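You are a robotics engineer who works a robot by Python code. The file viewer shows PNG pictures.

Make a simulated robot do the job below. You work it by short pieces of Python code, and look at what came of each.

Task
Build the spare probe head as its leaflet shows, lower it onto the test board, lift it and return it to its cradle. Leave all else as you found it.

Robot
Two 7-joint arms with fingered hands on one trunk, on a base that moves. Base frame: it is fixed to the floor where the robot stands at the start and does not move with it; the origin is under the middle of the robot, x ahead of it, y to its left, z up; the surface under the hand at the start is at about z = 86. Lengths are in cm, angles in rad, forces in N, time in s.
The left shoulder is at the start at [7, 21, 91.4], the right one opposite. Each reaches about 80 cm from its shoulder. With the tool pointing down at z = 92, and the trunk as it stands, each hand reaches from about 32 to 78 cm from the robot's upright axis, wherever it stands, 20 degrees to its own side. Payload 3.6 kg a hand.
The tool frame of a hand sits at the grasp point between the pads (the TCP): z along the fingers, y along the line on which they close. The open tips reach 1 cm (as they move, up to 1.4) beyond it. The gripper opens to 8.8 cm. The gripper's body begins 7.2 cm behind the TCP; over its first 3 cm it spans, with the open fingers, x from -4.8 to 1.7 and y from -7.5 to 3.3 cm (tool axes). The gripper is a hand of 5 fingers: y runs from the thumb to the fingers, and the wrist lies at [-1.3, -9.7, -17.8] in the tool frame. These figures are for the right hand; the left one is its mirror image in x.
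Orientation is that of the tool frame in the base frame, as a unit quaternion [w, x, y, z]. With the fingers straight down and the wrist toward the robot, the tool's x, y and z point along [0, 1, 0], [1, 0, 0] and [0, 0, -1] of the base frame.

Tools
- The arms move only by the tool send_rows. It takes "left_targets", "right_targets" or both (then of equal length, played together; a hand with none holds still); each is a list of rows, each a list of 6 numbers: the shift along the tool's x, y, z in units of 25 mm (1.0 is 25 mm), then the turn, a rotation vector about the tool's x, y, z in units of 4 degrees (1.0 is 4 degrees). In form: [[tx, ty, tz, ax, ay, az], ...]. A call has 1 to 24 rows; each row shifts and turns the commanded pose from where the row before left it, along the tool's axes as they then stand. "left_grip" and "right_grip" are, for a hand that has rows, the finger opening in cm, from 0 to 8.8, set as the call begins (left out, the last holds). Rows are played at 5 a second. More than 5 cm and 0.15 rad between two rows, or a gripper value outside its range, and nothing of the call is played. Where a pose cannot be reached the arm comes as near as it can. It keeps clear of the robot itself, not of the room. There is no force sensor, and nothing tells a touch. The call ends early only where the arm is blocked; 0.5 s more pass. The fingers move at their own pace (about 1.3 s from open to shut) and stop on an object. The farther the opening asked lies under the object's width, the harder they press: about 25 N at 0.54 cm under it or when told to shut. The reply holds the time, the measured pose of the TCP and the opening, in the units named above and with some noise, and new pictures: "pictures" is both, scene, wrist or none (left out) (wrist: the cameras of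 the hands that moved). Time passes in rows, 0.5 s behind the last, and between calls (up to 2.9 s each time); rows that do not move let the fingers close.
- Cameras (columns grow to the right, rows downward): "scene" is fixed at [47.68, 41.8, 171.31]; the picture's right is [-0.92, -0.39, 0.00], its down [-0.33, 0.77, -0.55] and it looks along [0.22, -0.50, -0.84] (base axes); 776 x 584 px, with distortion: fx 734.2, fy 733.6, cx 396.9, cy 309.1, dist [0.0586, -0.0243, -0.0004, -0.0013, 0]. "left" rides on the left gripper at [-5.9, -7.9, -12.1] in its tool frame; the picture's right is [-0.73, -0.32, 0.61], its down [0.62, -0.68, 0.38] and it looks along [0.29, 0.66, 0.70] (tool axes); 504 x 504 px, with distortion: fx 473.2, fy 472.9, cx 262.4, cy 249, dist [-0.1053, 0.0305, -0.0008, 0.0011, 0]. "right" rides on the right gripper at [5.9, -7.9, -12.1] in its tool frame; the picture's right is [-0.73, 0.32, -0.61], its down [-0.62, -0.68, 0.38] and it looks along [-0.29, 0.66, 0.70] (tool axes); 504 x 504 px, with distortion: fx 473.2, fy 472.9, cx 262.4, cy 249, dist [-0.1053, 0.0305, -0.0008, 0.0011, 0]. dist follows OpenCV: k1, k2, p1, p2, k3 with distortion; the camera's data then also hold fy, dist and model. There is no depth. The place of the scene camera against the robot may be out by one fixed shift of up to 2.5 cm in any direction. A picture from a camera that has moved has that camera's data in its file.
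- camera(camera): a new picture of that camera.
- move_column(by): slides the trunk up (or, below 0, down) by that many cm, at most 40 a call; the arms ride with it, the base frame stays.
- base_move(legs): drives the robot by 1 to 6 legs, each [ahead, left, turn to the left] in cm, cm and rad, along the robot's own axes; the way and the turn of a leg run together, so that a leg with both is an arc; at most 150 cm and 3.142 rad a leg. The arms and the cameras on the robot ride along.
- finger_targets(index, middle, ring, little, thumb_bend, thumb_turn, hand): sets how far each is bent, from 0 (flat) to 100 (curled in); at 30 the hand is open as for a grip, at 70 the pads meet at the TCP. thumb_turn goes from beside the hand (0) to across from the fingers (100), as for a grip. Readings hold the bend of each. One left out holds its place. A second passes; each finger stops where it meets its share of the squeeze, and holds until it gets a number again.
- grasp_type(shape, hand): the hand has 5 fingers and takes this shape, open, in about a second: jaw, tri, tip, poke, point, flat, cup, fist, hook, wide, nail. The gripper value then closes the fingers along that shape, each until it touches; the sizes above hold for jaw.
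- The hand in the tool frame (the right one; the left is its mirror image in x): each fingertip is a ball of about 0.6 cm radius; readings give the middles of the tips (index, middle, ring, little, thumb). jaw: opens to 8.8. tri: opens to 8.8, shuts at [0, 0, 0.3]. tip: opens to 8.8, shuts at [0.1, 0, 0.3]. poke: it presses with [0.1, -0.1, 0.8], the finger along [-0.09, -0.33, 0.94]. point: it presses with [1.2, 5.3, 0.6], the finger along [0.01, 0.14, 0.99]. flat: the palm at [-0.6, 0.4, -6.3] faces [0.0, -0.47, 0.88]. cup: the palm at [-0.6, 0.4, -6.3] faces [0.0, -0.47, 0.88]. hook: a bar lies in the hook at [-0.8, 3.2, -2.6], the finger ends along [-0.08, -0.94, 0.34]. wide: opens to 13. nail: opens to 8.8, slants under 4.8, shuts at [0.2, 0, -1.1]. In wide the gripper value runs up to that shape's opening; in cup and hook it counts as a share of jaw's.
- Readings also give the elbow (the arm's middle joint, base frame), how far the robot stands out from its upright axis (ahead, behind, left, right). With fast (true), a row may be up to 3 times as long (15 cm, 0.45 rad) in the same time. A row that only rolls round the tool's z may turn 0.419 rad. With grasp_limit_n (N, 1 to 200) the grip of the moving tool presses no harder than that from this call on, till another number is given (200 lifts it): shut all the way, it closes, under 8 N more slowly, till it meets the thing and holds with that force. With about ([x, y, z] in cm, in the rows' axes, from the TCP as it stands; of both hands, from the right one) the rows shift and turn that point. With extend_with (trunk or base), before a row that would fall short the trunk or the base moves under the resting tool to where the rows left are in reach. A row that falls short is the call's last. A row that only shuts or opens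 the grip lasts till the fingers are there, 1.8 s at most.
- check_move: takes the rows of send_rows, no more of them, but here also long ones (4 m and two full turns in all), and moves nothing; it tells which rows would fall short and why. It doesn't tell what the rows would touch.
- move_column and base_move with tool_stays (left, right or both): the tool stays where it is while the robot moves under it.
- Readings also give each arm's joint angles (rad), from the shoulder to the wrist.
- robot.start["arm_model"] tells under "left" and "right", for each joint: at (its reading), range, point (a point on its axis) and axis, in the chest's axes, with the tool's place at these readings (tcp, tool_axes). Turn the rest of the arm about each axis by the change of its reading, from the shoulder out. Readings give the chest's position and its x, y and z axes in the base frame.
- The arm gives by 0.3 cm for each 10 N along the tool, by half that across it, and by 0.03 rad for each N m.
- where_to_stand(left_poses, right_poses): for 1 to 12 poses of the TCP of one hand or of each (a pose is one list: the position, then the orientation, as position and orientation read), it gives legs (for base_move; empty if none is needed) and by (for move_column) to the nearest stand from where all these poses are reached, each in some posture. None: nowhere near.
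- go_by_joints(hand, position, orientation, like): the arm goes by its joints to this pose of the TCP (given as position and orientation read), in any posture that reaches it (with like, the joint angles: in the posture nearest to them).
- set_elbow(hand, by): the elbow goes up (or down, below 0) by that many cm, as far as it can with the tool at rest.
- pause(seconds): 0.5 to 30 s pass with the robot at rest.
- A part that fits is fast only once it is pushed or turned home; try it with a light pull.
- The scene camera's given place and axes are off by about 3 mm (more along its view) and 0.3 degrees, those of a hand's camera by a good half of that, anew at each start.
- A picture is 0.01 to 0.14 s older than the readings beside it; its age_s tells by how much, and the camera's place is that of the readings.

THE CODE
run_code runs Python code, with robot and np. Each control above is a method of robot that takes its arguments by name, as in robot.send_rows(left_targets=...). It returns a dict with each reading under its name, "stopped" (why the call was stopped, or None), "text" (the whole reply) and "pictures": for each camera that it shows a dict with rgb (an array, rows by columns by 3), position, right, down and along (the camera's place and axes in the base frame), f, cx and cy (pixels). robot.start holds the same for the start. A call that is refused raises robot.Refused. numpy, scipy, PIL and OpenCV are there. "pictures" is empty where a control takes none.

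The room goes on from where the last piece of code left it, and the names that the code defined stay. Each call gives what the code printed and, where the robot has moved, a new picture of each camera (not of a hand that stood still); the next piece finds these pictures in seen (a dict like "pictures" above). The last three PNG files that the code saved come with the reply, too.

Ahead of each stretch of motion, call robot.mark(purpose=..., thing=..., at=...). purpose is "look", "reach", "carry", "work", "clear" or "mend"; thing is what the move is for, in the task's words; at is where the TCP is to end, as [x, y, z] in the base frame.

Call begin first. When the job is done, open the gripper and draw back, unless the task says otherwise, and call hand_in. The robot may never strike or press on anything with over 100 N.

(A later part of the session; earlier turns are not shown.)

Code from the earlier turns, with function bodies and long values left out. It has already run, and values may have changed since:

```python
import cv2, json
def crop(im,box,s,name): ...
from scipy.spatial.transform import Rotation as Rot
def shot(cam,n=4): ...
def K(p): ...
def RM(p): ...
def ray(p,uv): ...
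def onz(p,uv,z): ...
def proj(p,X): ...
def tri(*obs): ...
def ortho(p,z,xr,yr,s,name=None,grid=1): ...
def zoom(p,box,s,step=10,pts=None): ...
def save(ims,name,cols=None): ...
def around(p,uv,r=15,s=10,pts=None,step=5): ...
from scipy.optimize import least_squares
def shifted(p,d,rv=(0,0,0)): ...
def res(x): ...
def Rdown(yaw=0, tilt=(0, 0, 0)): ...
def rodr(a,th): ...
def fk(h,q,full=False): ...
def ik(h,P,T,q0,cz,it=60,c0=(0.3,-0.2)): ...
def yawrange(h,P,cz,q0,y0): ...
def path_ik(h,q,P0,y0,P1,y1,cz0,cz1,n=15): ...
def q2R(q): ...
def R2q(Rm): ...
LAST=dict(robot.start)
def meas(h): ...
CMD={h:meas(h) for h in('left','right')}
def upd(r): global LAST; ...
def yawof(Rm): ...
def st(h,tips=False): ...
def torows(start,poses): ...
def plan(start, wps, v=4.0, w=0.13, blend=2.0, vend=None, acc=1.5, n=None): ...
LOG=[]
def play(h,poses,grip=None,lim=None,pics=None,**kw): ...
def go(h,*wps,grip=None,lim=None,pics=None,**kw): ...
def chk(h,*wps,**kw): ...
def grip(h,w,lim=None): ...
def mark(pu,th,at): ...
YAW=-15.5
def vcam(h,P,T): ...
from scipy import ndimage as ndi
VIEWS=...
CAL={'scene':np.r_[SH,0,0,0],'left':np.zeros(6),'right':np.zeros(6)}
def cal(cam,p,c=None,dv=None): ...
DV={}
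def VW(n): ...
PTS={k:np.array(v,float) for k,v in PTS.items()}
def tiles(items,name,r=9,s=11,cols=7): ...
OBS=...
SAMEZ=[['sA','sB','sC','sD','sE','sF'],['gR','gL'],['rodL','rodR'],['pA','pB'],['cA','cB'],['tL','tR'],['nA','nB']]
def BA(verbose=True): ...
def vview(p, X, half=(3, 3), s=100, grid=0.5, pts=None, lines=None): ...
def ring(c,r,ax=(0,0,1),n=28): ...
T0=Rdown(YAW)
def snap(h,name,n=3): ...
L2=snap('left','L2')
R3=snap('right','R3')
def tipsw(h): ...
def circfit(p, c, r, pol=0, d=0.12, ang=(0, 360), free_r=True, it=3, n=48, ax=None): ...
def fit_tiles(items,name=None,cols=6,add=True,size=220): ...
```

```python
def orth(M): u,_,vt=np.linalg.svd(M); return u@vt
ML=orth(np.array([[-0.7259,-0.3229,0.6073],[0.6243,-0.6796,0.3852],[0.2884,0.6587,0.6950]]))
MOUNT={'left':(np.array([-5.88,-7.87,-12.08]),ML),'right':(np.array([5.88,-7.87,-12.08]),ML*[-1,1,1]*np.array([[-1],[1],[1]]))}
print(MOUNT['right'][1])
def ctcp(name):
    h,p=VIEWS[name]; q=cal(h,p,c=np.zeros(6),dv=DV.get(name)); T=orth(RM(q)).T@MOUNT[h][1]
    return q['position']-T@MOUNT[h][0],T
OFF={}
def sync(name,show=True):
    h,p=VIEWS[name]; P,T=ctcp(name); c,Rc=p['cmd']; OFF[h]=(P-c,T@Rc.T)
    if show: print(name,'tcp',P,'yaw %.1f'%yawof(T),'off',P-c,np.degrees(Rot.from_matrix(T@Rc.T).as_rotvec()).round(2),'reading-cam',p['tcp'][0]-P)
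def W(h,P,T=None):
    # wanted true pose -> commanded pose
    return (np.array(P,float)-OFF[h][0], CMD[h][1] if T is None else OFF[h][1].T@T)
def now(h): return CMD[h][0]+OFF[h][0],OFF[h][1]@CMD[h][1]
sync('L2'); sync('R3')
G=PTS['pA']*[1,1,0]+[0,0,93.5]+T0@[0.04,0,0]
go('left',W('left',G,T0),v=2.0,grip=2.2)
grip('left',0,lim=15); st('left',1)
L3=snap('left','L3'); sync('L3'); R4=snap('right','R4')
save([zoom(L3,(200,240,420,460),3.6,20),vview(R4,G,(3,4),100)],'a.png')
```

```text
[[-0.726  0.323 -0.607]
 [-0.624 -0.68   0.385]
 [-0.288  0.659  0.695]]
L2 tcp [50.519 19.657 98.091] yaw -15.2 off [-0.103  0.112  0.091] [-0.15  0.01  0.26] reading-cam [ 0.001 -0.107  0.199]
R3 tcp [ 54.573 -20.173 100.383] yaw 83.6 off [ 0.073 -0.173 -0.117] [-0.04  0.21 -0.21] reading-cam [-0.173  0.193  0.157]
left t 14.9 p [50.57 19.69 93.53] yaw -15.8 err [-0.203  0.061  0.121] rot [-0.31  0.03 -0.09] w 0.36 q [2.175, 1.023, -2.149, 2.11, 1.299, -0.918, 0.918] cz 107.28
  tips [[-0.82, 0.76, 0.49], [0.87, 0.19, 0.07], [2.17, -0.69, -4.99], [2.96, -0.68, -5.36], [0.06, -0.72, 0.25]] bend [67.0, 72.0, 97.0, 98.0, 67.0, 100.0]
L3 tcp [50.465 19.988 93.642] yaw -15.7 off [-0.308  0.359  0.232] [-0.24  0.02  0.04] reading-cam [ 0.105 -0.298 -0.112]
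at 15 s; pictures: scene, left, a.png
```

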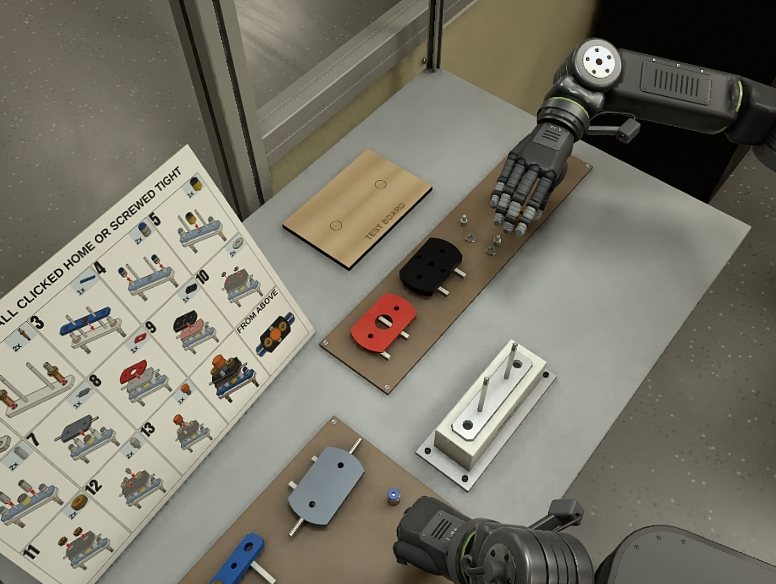

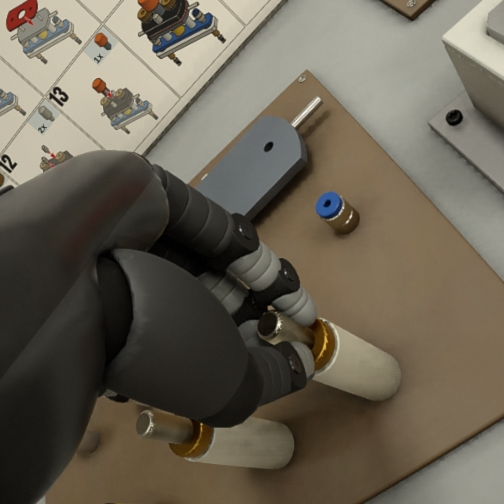

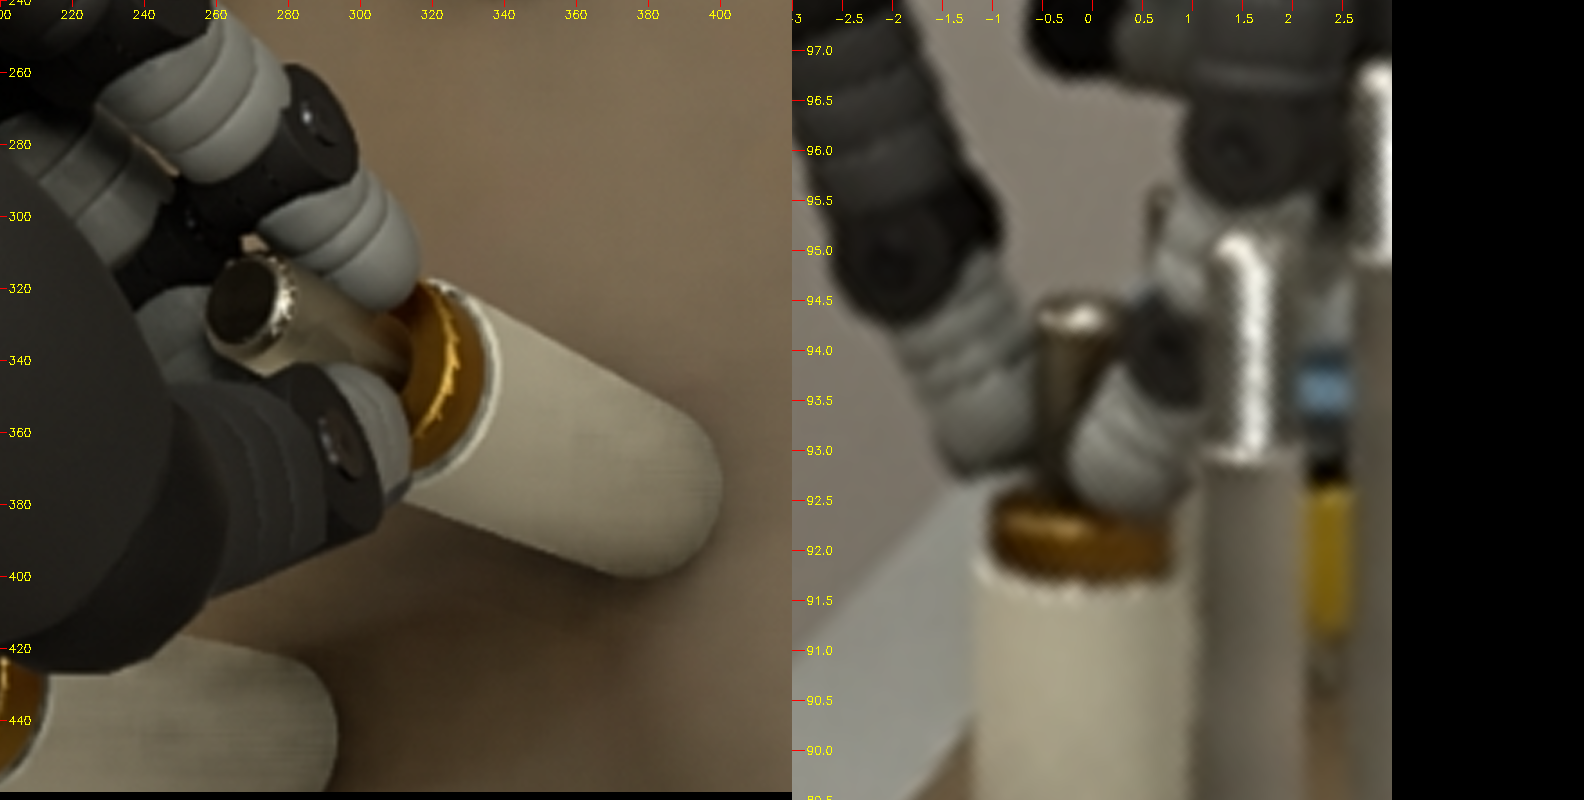

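```python
for k,r0,kw in [('cA',0.67,{}),('gR',0.33,dict(pol=1)),('sC',0.27,dict(pol=-1)),('pB',0.37,dict(pol=1))]:
    print(k,proj(L3,PTS[k]))
save([around(L3,proj(L3,PTS[k]),20,7,pts=proj(L3,np.r_[ring(PTS[k],r0),[PTS[k]]]),step=10) for k,r0 in[('cA',0.67),('gR',0.33),('sC',0.27),('pB',0.37),('pA',0.37)]],'a.png')
for n in('R2','R3','R4'): print(n,VIEWS[n][1]['position'],VIEWS[n][1]['along'])
print(LAST['right_position'],LAST['right_orientation'])
def fkw(h,last=None):
    l=last or LAST; p,T=fk(h,l[h+'_joint angles']); A=np.array(l['chest axes']).T; return np.array(l['chest position'])+A@p,A@T
print(fkw('left')[0],fkw('left',VIEWS['L2'][1]['last'])[0])
save([around(VW(n),(78,243),30,7,step=10) for n in('R2','R3','R4')],'b.png')
```

```text
cA [329.483 200.988]
gR [270.661 144.235]
sC [303.838  76.375]
pB [147.551 417.853]
R2 [ 47.35 -32.84 105.77] [ 0.387  0.901 -0.193]
R3 [ 47.3  -32.83 105.8 ] [ 0.388  0.901 -0.194]
R4 [ 47.32 -32.77 105.76] [ 0.384  0.903 -0.194]
[54.39, -19.99, 100.54] [0.014, 0.05, 0.952, 0.301]
[50.256 19.918 93.611] [50.37  19.792 98.263]
at 15 s; pictures: a.png, b.png
```

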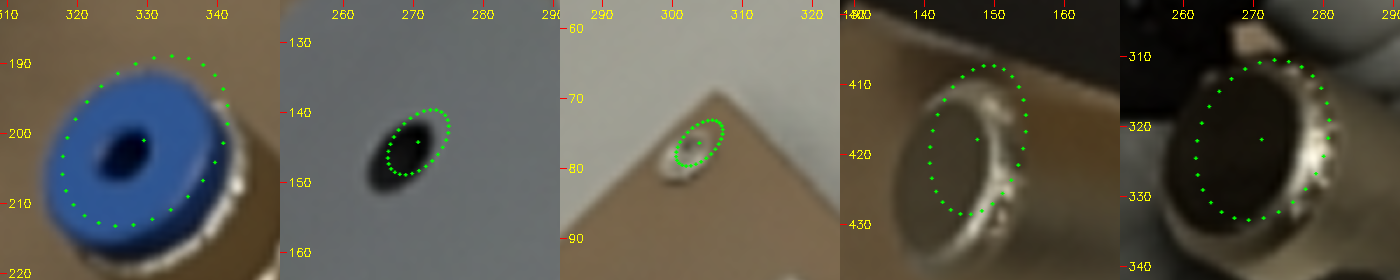

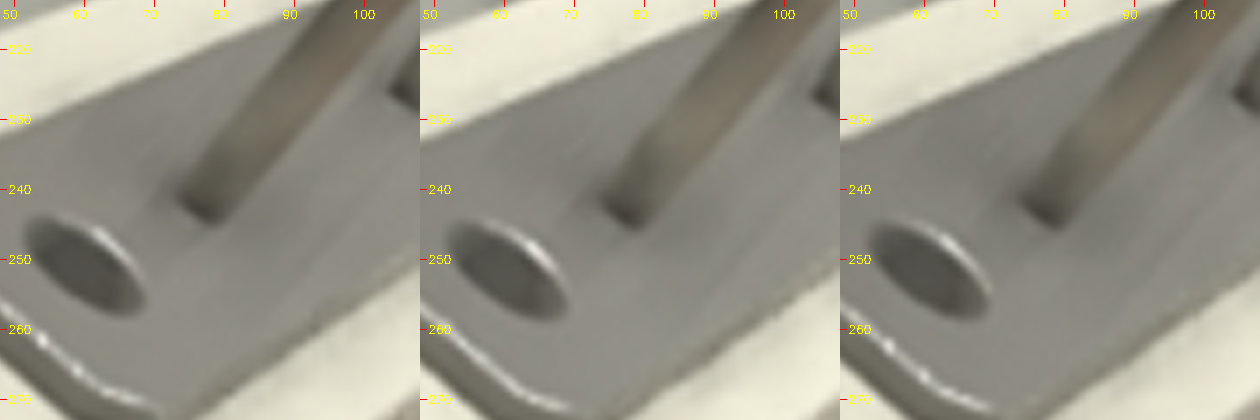

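```python
def fuse(name,usecmd=True):
    h,p=VIEWS[name]
    if 'raw' not in p: p['raw']={k:np.array(p[k]) for k in('position','right','down','along')}
    raw=p['raw']; T=orth(RM(raw)).T@MOUNT[h][1]; src=[(raw['position']-T@MOUNT[h][0],T),p['tcp']]
    if usecmd and p.get('cmd') is not None: src.append(p['cmd'])
    P=np.mean([s[0] for s in src],0); T=orth(np.mean([s[1] for s in src],0))
    p['position']=P+T@MOUNT[h][0]; p['right'],p['down'],p['along']=MOUNT[h][1]@T.T
    return src
VIEWS['L0'][1]['tcp']=(np.array([56.78,2.7,106.5]),q2R([-0.001,0.707,0.708,0.0])); VIEWS['R0'][1]['tcp']=(np.array([38.78,-36.24,108.79]),q2R([-0.001,0.708,0.707,0.0]))
VIEWS['R1'][1]['tcp']=(np.array([38.99,-36.31,124.58]),q2R([-0.001,0.708,0.707,0.0]))
VIEWS['L1'][1]['tcp']=(np.array([47.88,24.01,118.16]),q2R(LOG[0][2]['left_orientation'])); VIEWS['L1'][1]['cmd']=LOG[0][1]
VIEWS['R2'][1]['tcp']=(np.array([54.44,-19.98,100.51]),VIEWS['R3'][1]['tcp'][1]); VIEWS['R2'][1]['cmd']=CMD['right']
for n in('L0','L1','L2','L3','R0','R1','R2','R3','R4'): fuse(n)
OBS['cA']['L3']=(326.8,202.8); OBS['gR']['L3']=(268.2,146.4); OBS['sC']['L3']=(302,78); OBS['pB']['L3']=(142.8,420.8); OBS['pA']['L3']=(267.6,324)
import re
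src_ba='''
def BA(verbose=True):
    ks=[k for k in OBS if len(OBS[k])>=2]; vs=sorted({v for k in ks for v in OBS[k] if VIEWS[v][0]!='scene'})
    cams=['scene','left','right']; allv=vs+[v for v in VIEWS if VIEWS[v][0]=='scene']
    x0=np.r_[np.concatenate([CAL[c] for c in cams]),np.concatenate([DV.get(v,np.zeros(6)) for v in vs]),np.concatenate([PTS[k] for k in ks])]
    idx={v:[i for i,k in enumerate(ks) if v in OBS[k]] for v in allv}; uvs={v:np.array([OBS[ks[i]][v] for i in idx[v]]) for v in allv}
    def unp(x): return {c:x[6*i:6*i+6] for i,c in enumerate(cams)},{v:x[18+6*i:24+6*i] for i,v in enumerate(vs)},x[18+6*len(vs):].reshape(-1,3)
    def f(x):
        c,d,X=unp(x); o=[]
        for v in allv:
            if idx[v]: o.append(((proj(cal(*VIEWS[v],c=c[VIEWS[v][0]],dv=d.get(v)),X[idx[v]])-uvs[v])/0.3).ravel())
        o+=[c['scene'][:3]/2,c['scene'][3:]/0.005]
        for h in cams[1:]: o+=[c[h][:3]/0.15,c[h][3:]/0.003]
        for v in vs: o+=[d[v][:3]/0.07,d[v][3:]/0.002]
        for g in SAMEZ:
            z=np.array([X[ks.index(k),2] for k in g if k in ks]); o.append((z-z.mean())/0.02 if len(z) else z)
        return np.concatenate(o)
    s=least_squares(f,x0,loss='soft_l1',x_scale='jac',max_nfev=25); c,d,X=unp(s.x); CAL.update(c); DV.update(d)
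    for i,k in enumerate(ks): PTS[k]=X[i].copy()
    if verbose:
        for k in cams: print(k,CAL[k][:3],np.degrees(CAL[k][3:]))
        for k in ks:
            e={v:round(float(np.linalg.norm(proj(VW(v),PTS[k])-OBS[k][v])),1) for v in OBS[k]}
            print(k,PTS[k].round(2),{v:x for v,x in e.items() if x>0.4},end='; ')
        print()
'''
exec(src_ba); BA()
def snap(h,name,n=3,usecmd=True):
    p=shot(h,n); VIEWS[name]=(h,p); p['last']=dict(LAST)
    if h!='scene': p['tcp']=meas(h); p['cmd']=CMD[h]; fuse(name,usecmd)
    return VW(name)
for n in('L1','L2','L3','R2'): sync(n)
```

```text
scene [-1.921 -0.748 -0.127] [-0.077 -0.034  0.092]
left [-0.038  0.114 -0.004] [-0.212 -0.025  0.125]
right [ 0.034  0.053 -0.284] [ 0.054 -0.101  0.056]
sA [74.27 -1.24 86.68] {}; sB [64.03  1.59 86.67] {}; sC [68.15  8.61 86.67] {}; sD [ 50.79 -46.46  86.67] {}; sE [45.93 14.77 86.69] {}; sF [ 61.01 -49.36  86.67] {}; gR [64.62 13.93 88.06] {}; gL [65.58 19.43 88.06] {}; rodL [51.59  2.48 99.72] {}; rodR [50.09 -2.99 99.72] {}; hR [49.5  -5.31 91.81] {}; pA [50.6  19.49 94.51] {}; pB [52.25 25.26 94.51] {'R2': 0.6}; cA [57.33 14.84 88.64] {}; cB [65.59 33.45 88.64] {}; barC [70.93 31.53 88.02] {}; tL [ 81.63 -19.66  87.11] {}; tR [ 78.88 -29.77  87.11] {}; nA [ 61.23 -33.95  88.34] {}; nB [ 57.14 -31.84  88.34] {}; 
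L1 tcp [ 47.874  24.006 118.086] yaw -15.3 off [-0.126  0.006  0.086] [-0.14  0.16  0.16] reading-cam [0.006 0.004 0.074]
L2 tcp [50.606 19.561 98.103] yaw -15.2 off [-0.016  0.016  0.103] [-0.06 -0.05  0.26] reading-cam [-0.086 -0.011  0.187]
L3 tcp [50.579 19.77  93.592] yaw -15.9 off [-0.194  0.141  0.182] [-0.27 -0.07 -0.11] reading-cam [-0.009 -0.08  -0.062]
R2 tcp [ 54.548 -20.098 100.431] yaw 83.8 off [ 0.048 -0.098 -0.069] [-0.03  0.12 -0.12] reading-cam [-0.108  0.118  0.079]
at 15 s; pictures: none, as the robot has not moved
```

```python
C0=(PTS['rodL']+PTS['rodR'])/2; U=PTS['rodL']-PTS['rodR']; U[2]=0; U/=np.linalg.norm(U); V=np.array([U[1],-U[0],0]); YAW=np.degrees(np.arctan2(-U[0],U[1])); print(C0,YAW)
PTS['hL']=onz(VW('S'),(467.3,424.4),PTS['hR'][2]); OBS['hL']={'S':(467.3,424.4)}; print(PTS['hL'])
mark('carry','first probe',[52.1,4.9,93.0])
c=CMD['left'][0]+[-0.15,0.1,0]
ps=plan(CMD['left'],[c+[0,0,0.6],c+[0,0,6.0]],v=1.5,acc=0.6,vend=50)
tgt=PTS['hL']*[1,1,0]+[0,0,100.0]-T0@[-0.06,0.2,0]
ps+=plan(ps[-1],[c+[0,0,7.5],tgt+[0,3,0.8],tgt],v=3,blend=1.5)
play('left',ps); st('left',1)
L4=snap('left','L4'); R5=snap('right','R5')
save([zoom(L4,(220,260,460,480),3.6,20),vview(VW('R5'),tgt-[0,0,4],(3,5.5),75)],'a.png')
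```

```text
[50.842 -0.256 99.722] -15.379553535406396
[52.27   4.784 91.805]
left t 18.7 p [ 52.04   5.17 100.01] yaw -15.8 err [-0.053  0.275  0.01 ] rot [-0.31  0.03 -0.09] w 0.02 q [2.211, 0.552, -1.998, 1.918, 1.463, -1.007, 1.157] cz 107.49
  tips [[-0.61, 0.84, 0.48], [0.78, 0.11, 0.18], [2.12, -0.41, -5.46], [3.13, -0.5, -5.99], [0.05, -0.62, 0.25]] bend [65.0, 72.0, 100.0, 100.0, 69.0, 100.0]
at 19 s; pictures: scene, left, a.png
```

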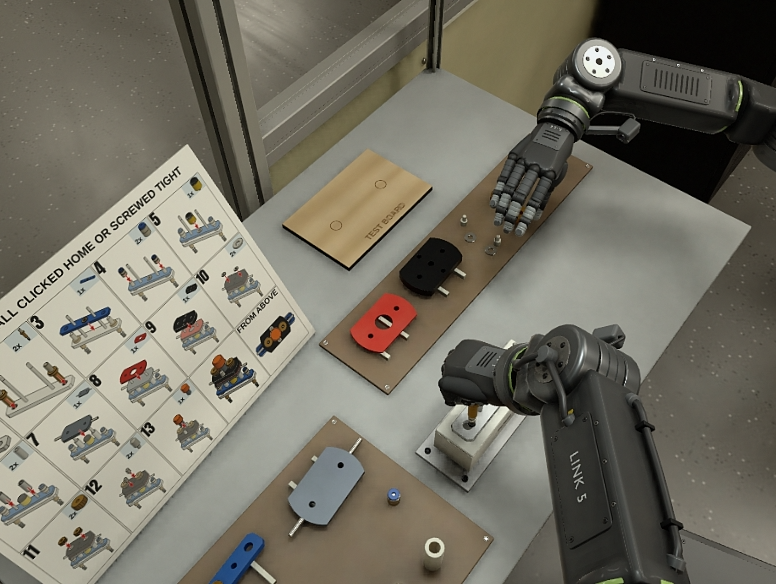

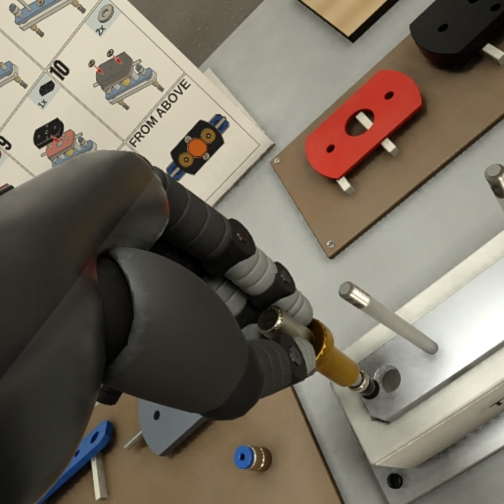

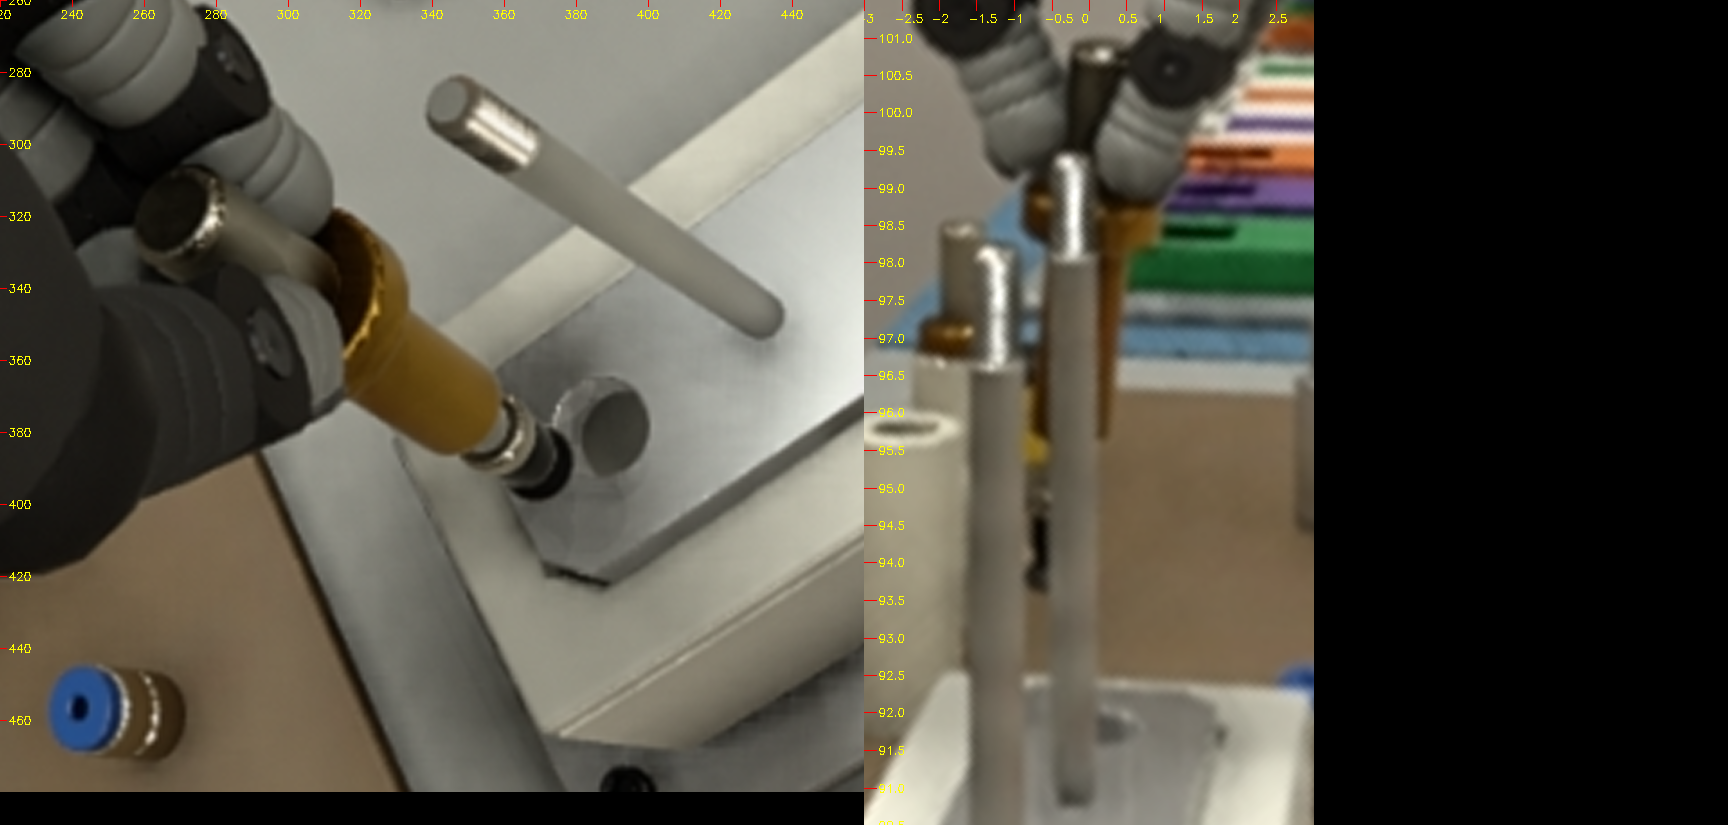

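```python
S2=snap('scene','S2',4)
PTS['rbL']=np.r_[PTS['rodL'][:2],PTS['hL'][2]]
fit_tiles([('rodL','L4',0.2,dict(pol=-1,d=0.15)),('rodR','L4',0.2,dict(d=0.15)),('hL','L4',0.6,dict(d=0.2)),('sA','L4',0.27,dict(pol=-1,d=0.3)),('sB','L4',0.27,dict(pol=-1,d=0.3)),('cA','L4',0.67,dict(d=0.2)),('gL','L4',0.33,dict(pol=1,d=0.25))],'a.png',cols=7,size=200)
save([zoom(S2,(450,390,495,440),12,5),zoom(VW('R5'),(100,110,210,235),5,10),zoom(L4,(340,355,410,410),11,5)],'b.png')
```

```text
rodL L4 d [-0.09  0.  ] r 0.18 [344.3 288.2]
rodR L4 d [-0.05  0.06] r 0.21 [492.9 169.3]
hL L4 d [-0.11  0.05] r 0.64 [386.5 378.3]
sA L4 d [-0.06  0.05] r 0.29 [276.5 159.7]
sB L4 d [-0.08  0.02] r 0.30 [330.1 243.6]
cA L4 d [-0.06  0.03] r 0.68 [242.2 456.6]
gL L4 d [-0.07  0.08] r 0.35 [156.2 414.9]
at 19 s; pictures: a.png
```

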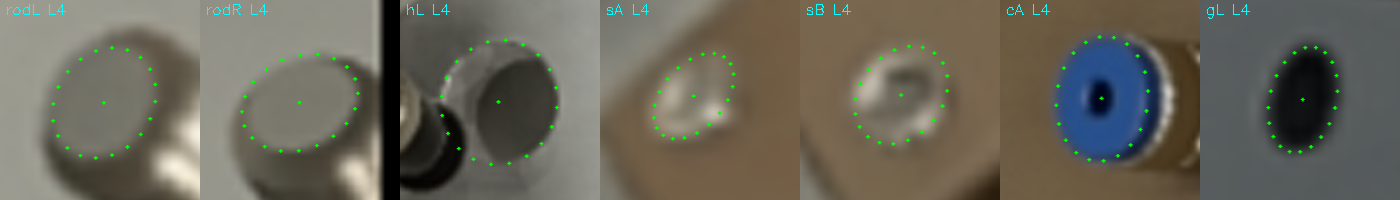

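```python
BA(); sync('L4')
def regR(name,ref='R2',box=(5,225,150,330)):
    # static right camera: take the reference pose and add the measured picture shift
    x0,y0,x1,y1=box; a=cv2.cvtColor(VIEWS[ref][1]['rgb'],7).astype(np.float32); b=cv2.cvtColor(VIEWS[name][1]['rgb'],7).astype(np.float32)
    def gm(i): i=cv2.GaussianBlur(i,(0,0),1); return np.hypot(cv2.Sobel(i,5,1,0),cv2.Sobel(i,5,0,1))
    a=gm(a);b=gm(b); m=cv2.matchTemplate(b[y0-4:y1+4,x0-4:x1+4],a[y0:y1,x0:x1],cv2.TM_CCOEFF_NORMED); j,i=np.unravel_index(m[1:-1,1:-1].argmax(),(7,7)); i+=1;j+=1
    dx=i-4+(m[j,i-1]-m[j,i+1])/(2*(m[j,i-1]-2*m[j,i]+m[j,i+1])); dy=j-4+(m[j-1,i]-m[j+1,i])/(2*(m[j-1,i]-2*m[j,i]+m[j+1,i]))
    h,p=VIEWS[name]
    for k in('position','right','down','along'): p[k]=VIEWS[ref][1][k]
    p['cx']=VIEWS[ref][1]['cx']+dx; p['cy']=VIEWS[ref][1]['cy']+dy; DV[name]=DV[ref]; print('shift',round(dx,2),round(dy,2),'q',m.max().round(2)); return VW(name)
RB=(5,280,130,390)
regR('R5',box=RB)
def sil(p,top,ax,segs):
    out=[]; ax=np.array(ax)/np.linalg.norm(ax)
    for a,b,r in segs:
        for t in np.linspace(a,b,max(2,int((b-a)/0.15))):
            c=top-ax*t; e=np.cross(ax,c-p['position']); e/=np.linalg.norm(e); out+=[c+r*e,c-r*e]
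    return np.array(out)
def model(p,top,ax,segs,rings): return np.concatenate([sil(p,top,ax,segs)]+[ring(top-np.array(ax)/np.linalg.norm(ax)*t,r,ax,20) for t,r in rings])
def show(views,top,ax,segs,rings,name='a.png',size=480,extra=None,pad=12):
    ims=[]
    for vn in views:
        p=VW(vn); M=model(p,top,ax,segs,rings)
        if extra is not None: M=np.r_[M,extra]
        uv=proj(p,M); lo=uv.min(0); hi=uv.max(0); c=(lo+hi)/2; r=int((hi-lo).max()/2+pad)
        ims.append(around(p,c,r,size/2/r,pts=uv,step=10))
    save(ims,name)
def vpix(p,X,lat,z):
    X=np.array(X,float); d=X-p['position']; d[2]=0; d/=np.linalg.norm(d); e=np.array([d[1],-d[0],0]); return proj(p,np.r_[X[:2],z]+lat*e)
top,e=tri((VW('L4'),(268.6,318.3)),(VW('R5'),vpix(R5,tgt,0.13,100.8))); print(top,e)
tip,e=tri((VW('L4'),(369.4,388.6)),(VW('R5'),vpix(R5,tgt,-0.5,93.75))); print(tip,e)
ax=(top-tip)/np.linalg.norm(top-tip); print(ax,np.linalg.norm(top-tip))
PSEG=[(0.1,2.0,0.45),(2.0,2.5,0.9),(2.5,5.1,0.58),(5.4,7.0,0.3)]; PRING=[(0,0.37),(7.1,0.42)]
show(['L4','R5','S2'],top,ax,PSEG,PRING,size=600,extra=ring(PTS['hL'],0.64))
```

```text
scene [-1.948 -0.701 -0.212] [-0.117 -0.037  0.09 ]
left [-0.05   0.119  0.   ] [-0.218 -0.049  0.139]
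right [ 0.023  0.062 -0.263] [ 0.047 -0.091  0.053]
sA [74.25 -1.23 86.67] {}; sB [64.01  1.59 86.67] {}; sC [68.12  8.62 86.67] {}; sD [ 50.77 -46.44  86.67] {}; sE [45.92 14.78 86.68] {}; sF [ 60.99 -49.34  86.67] {}; gR [64.6  13.93 88.06] {}; gL [65.56 19.45 88.07] {}; rodL [51.57  2.48 99.71] {}; rodR [50.09 -2.94 99.71] {}; hR [49.49 -5.29 91.79] {}; pA [50.59 19.5  94.51] {}; pB [52.23 25.27 94.51] {'R2': 0.7}; cA [57.32 14.84 88.63] {}; cB [65.56 33.46 88.63] {}; barC [70.9  31.53 88.02] {}; tL [ 81.61 -19.66  87.09] {}; tR [ 78.86 -29.77  87.09] {}; nA [ 61.22 -33.94  88.33] {}; nB [ 57.13 -31.84  88.33] {}; hL [52.23  4.82 91.78] {}; 
L4 tcp [ 52.074   5.07  100.007] yaw -15.8 off [-0.019  0.175  0.007] [-0.19  0.07 -0.09] reading-cam [-0.034  0.1    0.003]
shift 0.61 0.2 q 0.97
[ 52.289   4.679 100.767] [array([1. , 0.9]), array([0.5, 0. ])]
[51.707  5.371 93.528] [array([-0., -0.]), array([-0., -0.])]
[ 0.08  -0.095  0.992] 7.295716138659168
at 19 s; pictures: a.png
```

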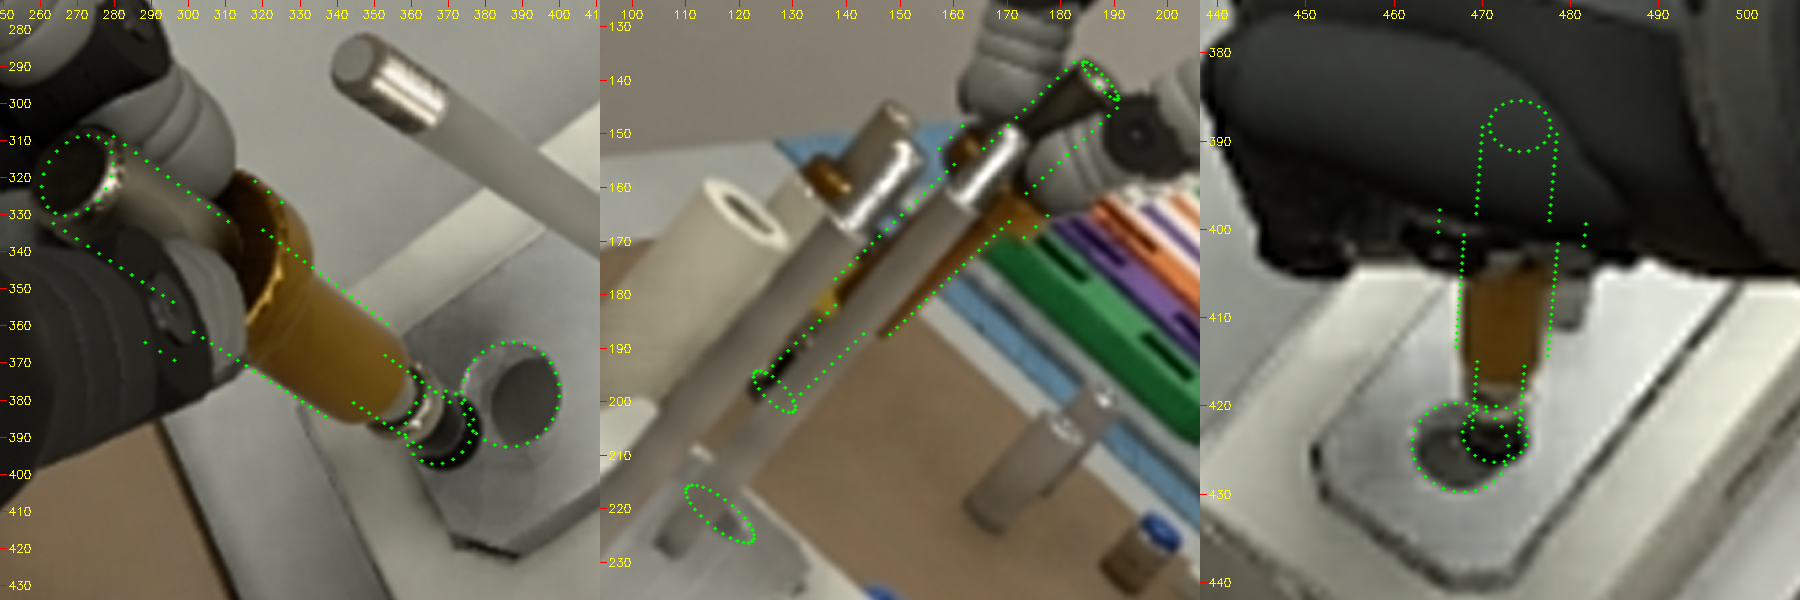

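```python
HELD={}
def hold(h,vn,ref,ax):
    P,T=ctcp(vn); HELD[h]=(T.T@(np.array(ref)-P),T.T@np.array(ax)/np.linalg.norm(ax)); print('held',HELD[h])
def upright(h,X,T=None,frac=1.0):
    T=now(h)[1] if T is None else T; a=T@HELD[h][1]; v=np.cross(a,[0,0,1.]); n=np.linalg.norm(v)
    T2=Rot.from_rotvec(v/max(n,1e-9)*np.arcsin(n)*frac).as_matrix()@T
    return W(h,np.array(X)-T2@HELD[h][0],T2)
def part(h,vn=None):
    P,T=now(h) if vn is None else ctcp(vn); return P+T@HELD[h][0],T@HELD[h][1]
def pnp(name,obs,add=True,sp=0.07,sr=0.002):
    h,p=VIEWS[name]
    ks=list(obs)
    def f(d): return np.r_[((proj(cal(h,p,dv=d),np.array([PTS[k] for k in ks]))-np.array([obs[k] for k in ks]))/0.4).ravel(),d[:3]/sp,d[3:]/sr]
    s=least_squares(f,np.zeros(6),loss='soft_l1'); DV[name]=s.x
    print(name,'dv',s.x[:3].round(2),np.degrees(s.x[3:]).round(2),{k:round(float(np.linalg.norm(proj(VW(name),PTS[k])-obs[k])),1) for k in ks})
LMK={'rodL':(0.19,dict(pol=-1,d=0.12)),'rodR':(0.19,dict(pol=-1,d=0.12)),'sA':(0.29,dict(pol=-1,d=0.25)),'sB':(0.29,dict(pol=-1,d=0.25)),'sC':(0.29,dict(pol=-1,d=0.25)),'cA':(0.68,dict(d=0.2)),'gL':(0.34,dict(pol=1,d=0.25)),'gR':(0.34,dict(pol=1,d=0.25)),'hL':(0.64,dict(d=0.15)),'hR':(0.64,dict(d=0.15))}
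def handmask(h):
    m=np.zeros((504,504),np.uint8); poly=np.array([(0,180),(110,140),(160,150),(260,215),(320,295),(325,390),(250,430),(110,410),(40,504),(0,504)])
    if h=='right': poly=np.c_[525-poly[:,0],poly[:,1]]
    cv2.fillPoly(m,[poly.astype(np.int32)],1); return m
def autoloc(name,keys,png=None):
    h=VIEWS[name][0]; m=handmask(h); ims=[]
    for rep in range(2):
        p=VW(name); obs={}; ims=[]
        for k in keys:
            r0,kw=LMK[k]; uv=proj(p,PTS[k])
            if not(8<uv[0]<496 and 8<uv[1]<496) or m[int(uv[1]),int(uv[0])]: continue
            c,r=circfit(p,PTS[k],r0,**kw)
            ok=abs(r-r0)<0.07
            if ok: obs[k]=proj(p,c)
            rr=int(np.abs(proj(p,ring(c,r))-proj(p,c)).max()*1.4+3); im=around(p,proj(p,c),rr,60/rr,pts=proj(p,ring(c,r,n=16)),step=0); cv2.putText(im,k+('' if ok else ' X'),(3,12),0,0.45,(0,255,255),1); ims.append(im)
        if not obs: print('no landmarks'); return
        if rep==0:
            import io,contextlib
            with contextlib.redirect_stdout(io.StringIO()): pnp(name,obs)
        else: pnp(name,obs)
    if png: save(ims,png)
    return obs
hold('left','L4',top,ax); PL=7.3
go('left',upright('left',PTS['hL']+[0,0,PL+0.35]),v=1.0,w=0.05); st('left',1)
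snap('left','L5'); snap('right','R6'); regR('R6',box=RB); snap('scene','S3',3)
autoloc('L5',['rodL','rodR','sA','sB','cA','gL'],'b.png'); sync('L5')
top,ax=part('left','L5'); print(top,ax)
show(['L5','R6','S3'],top,ax,PSEG,PRING,size=600,extra=ring(PTS['hL'],0.64))
```

```text
held (array([-0.318,  0.312, -0.76 ]), array([-0.07 ,  0.102, -0.992]))
left t 19.6 p [52.07  5.2  98.73] yaw -15.8 err [-0.029  0.239  0.115] rot [-0.    0.   -0.19] w 0.02 q [2.18, 0.621, -2.018, 2.023, 1.265, -0.925, 1.314] cz 107.49
  tips [[-0.61, 0.84, 0.48], [0.78, 0.11, 0.18], [2.12, -0.41, -5.46], [3.13, -0.5, -5.99], [0.05, -0.62, 0.25]] bend [65.0, 72.0, 100.0, 100.0, 69.0, 100.0]
shift 0.39 0.27 q 0.96
L5 dv [-0.05  0.07 -0.  ] [ 0.03  0.12 -0.08] {'rodL': 1.2, 'rodR': 0.4, 'sA': 0.1, 'cA': 0.3, 'gL': 0.2}
L5 tcp [52.008  5.24  98.676] yaw -15.7 off [-0.09   0.279  0.061] [ 0.18 -0.07 -0.07] reading-cam [ 0.062 -0.04   0.054]
[52.158  4.919 99.483] [-0.002 -0.007  1.   ]
at 20 s; pictures: scene, left, b.png, a.png
```

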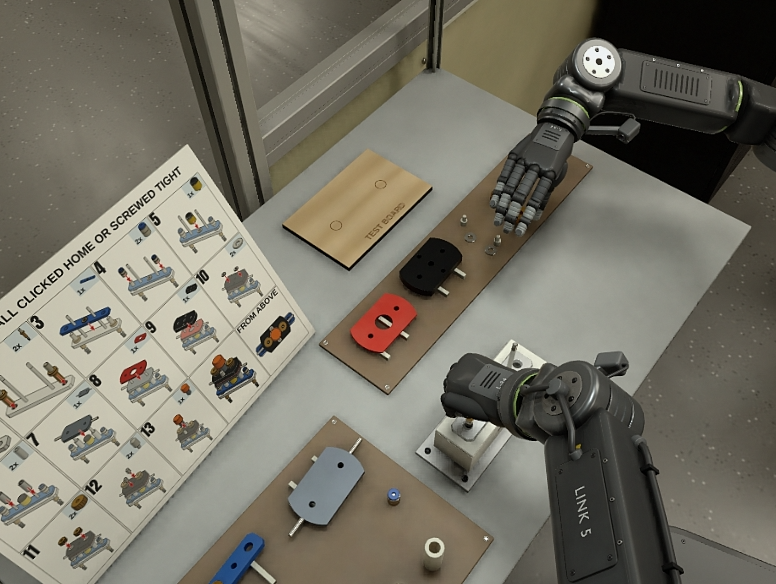

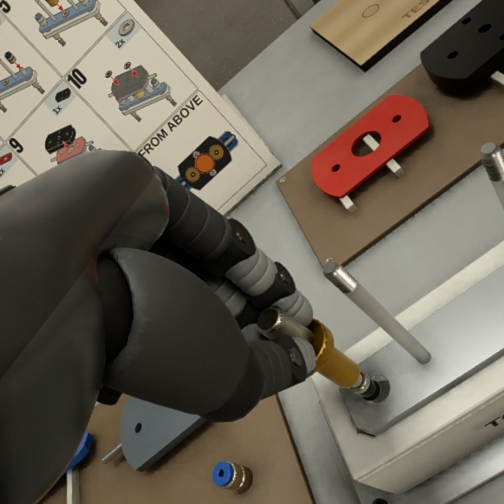

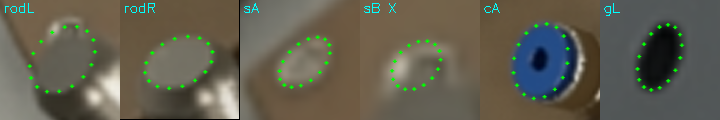

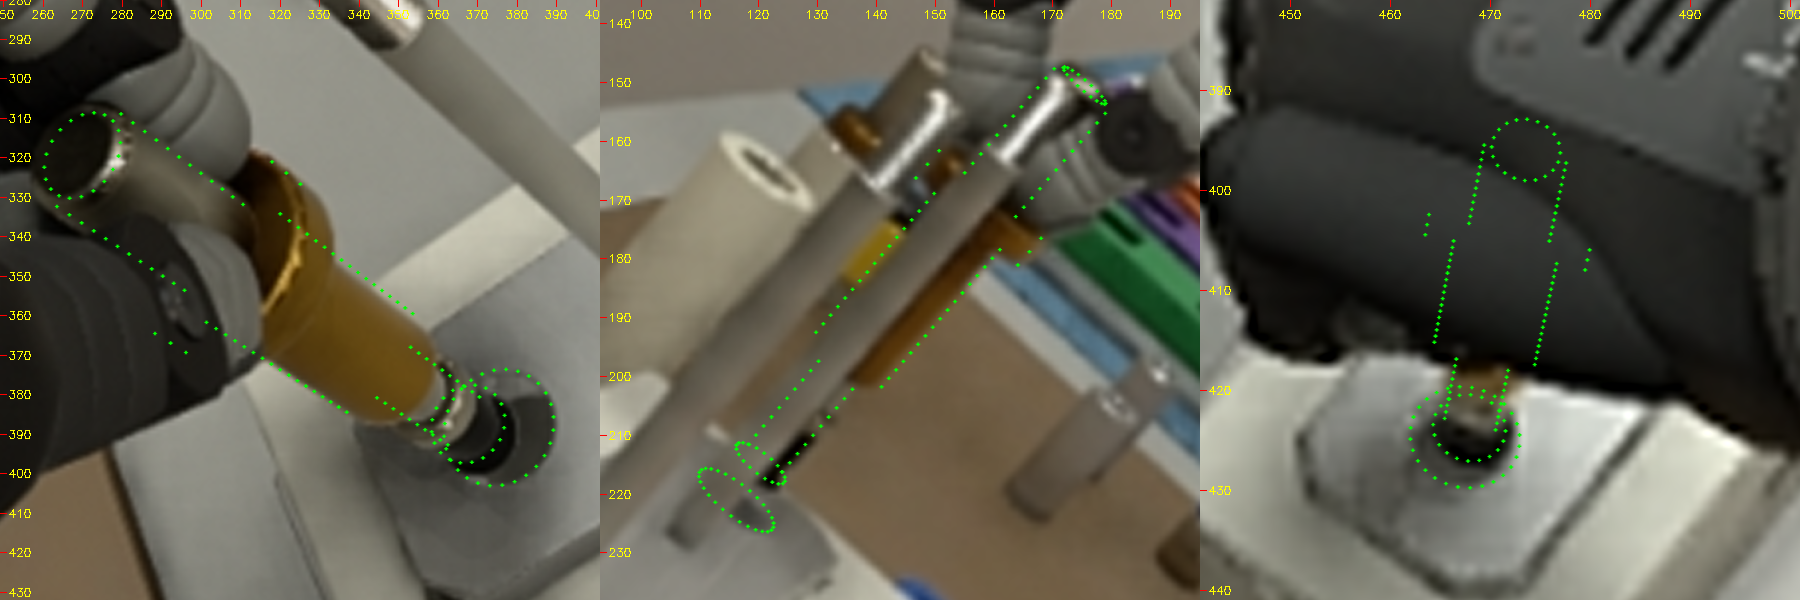

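```python
a=upright('left',PTS['hL']+[0,0,PL+0.1]); b=upright('left',PTS['hL']+[0,0,3.6])
go('left',a,b,v=0.5,acc=0.4,blend=0.2); st('left',1)
snap('left','L6',2); snap('right','R7',2); regR('R7',box=RB)
autoloc('L6',['rodL','rodR','sA','sB','cA','gL']); sync('L6')
top,ax=part('left','L6'); print(top,ax)
show(['L6','R7'],top,ax,PSEG,PRING,size=600,extra=ring(PTS['hL'],0.64))
```

```text
left t 22.2 p [51.98  5.01 94.84] yaw -15.4 err [-0.19   0.154  0.329] rot [-0.19  0.03  0.11] w 0.02 q [2.1, 0.611, -2.058, 2.046, 1.121, -0.89, 1.421] cz 107.54
  tips [[-0.6, -0.17, 0.25], [0.6, 0.13, 0.41], [2.12, -0.41, -5.46], [3.13, -0.5, -5.99], [0.09, -0.02, 0.04]] bend [72.0, 72.0, 100.0, 100.0, 73.0, 100.0]
shift 0.43 2.15 q 0.96
L6 dv [0.02 0.15 0.08] [ 0.01 -0.22  0.17] {'rodL': 0.3, 'rodR': 0.3, 'sA': 0.8, 'sB': 3.7, 'cA': 0.3}
L6 tcp [52.002  5.137 94.707] yaw -15.4 off [-0.169  0.281  0.196] [-0.37  0.24  0.08] reading-cam [-0.022 -0.127  0.133]
[52.158  4.829 95.518] [0.005 0.01  1.   ]
at 22 s; pictures: scene, left, a.png
```

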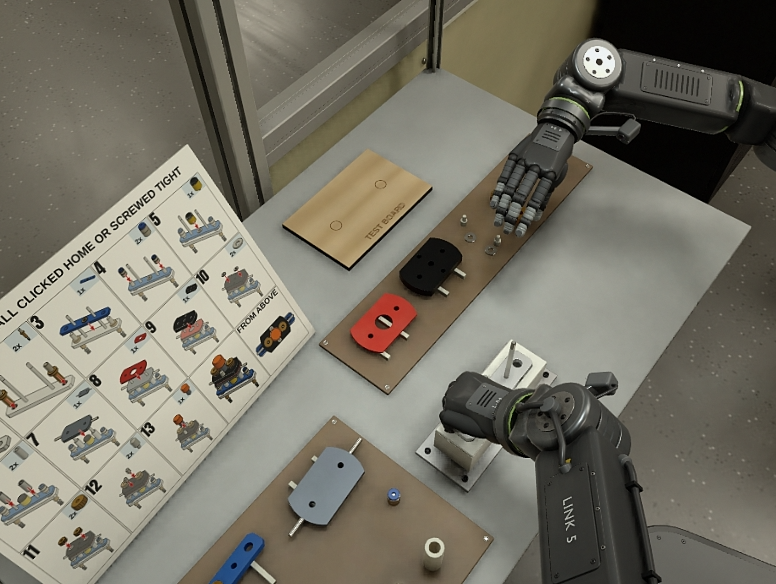

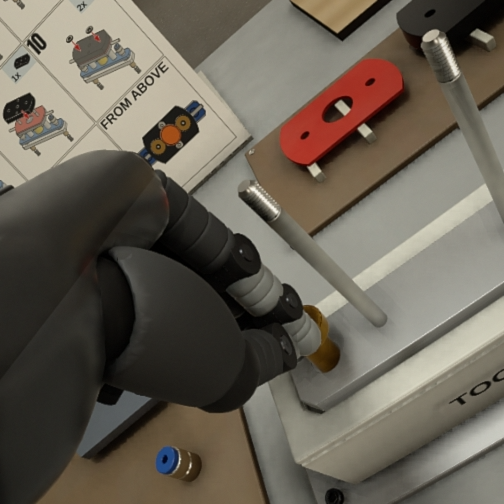

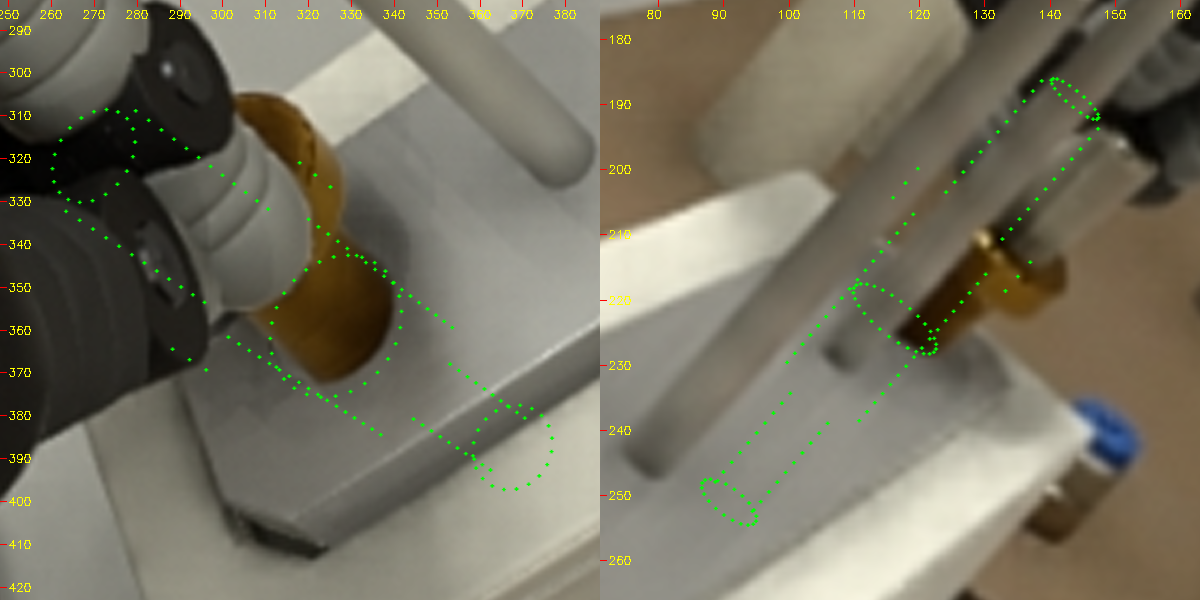

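```python
snap('scene','S4',3)
save([vview(VW('R6'),C0*[1,1,0]+[0,0,95],(4,6),70),vview(VW('R7'),C0*[1,1,0]+[0,0,95],(4,6),70),zoom(VW('L6'),(220,150,504,460),2.7,20)],'a.png')
for k in('rodR','hR'): print(k,proj(VW('S4'),PTS[k]))
save([zoom(VW('S'),(480,330,560,400),7),zoom(VW('S4'),(480,330,560,400),7)],'b.png')
print(LAST['right_position'])
```

```text
rodR [514.852 343.918]
hR [516.842 363.208]
[54.43, -20.03, 100.53]
at 22 s; pictures: b.png
```

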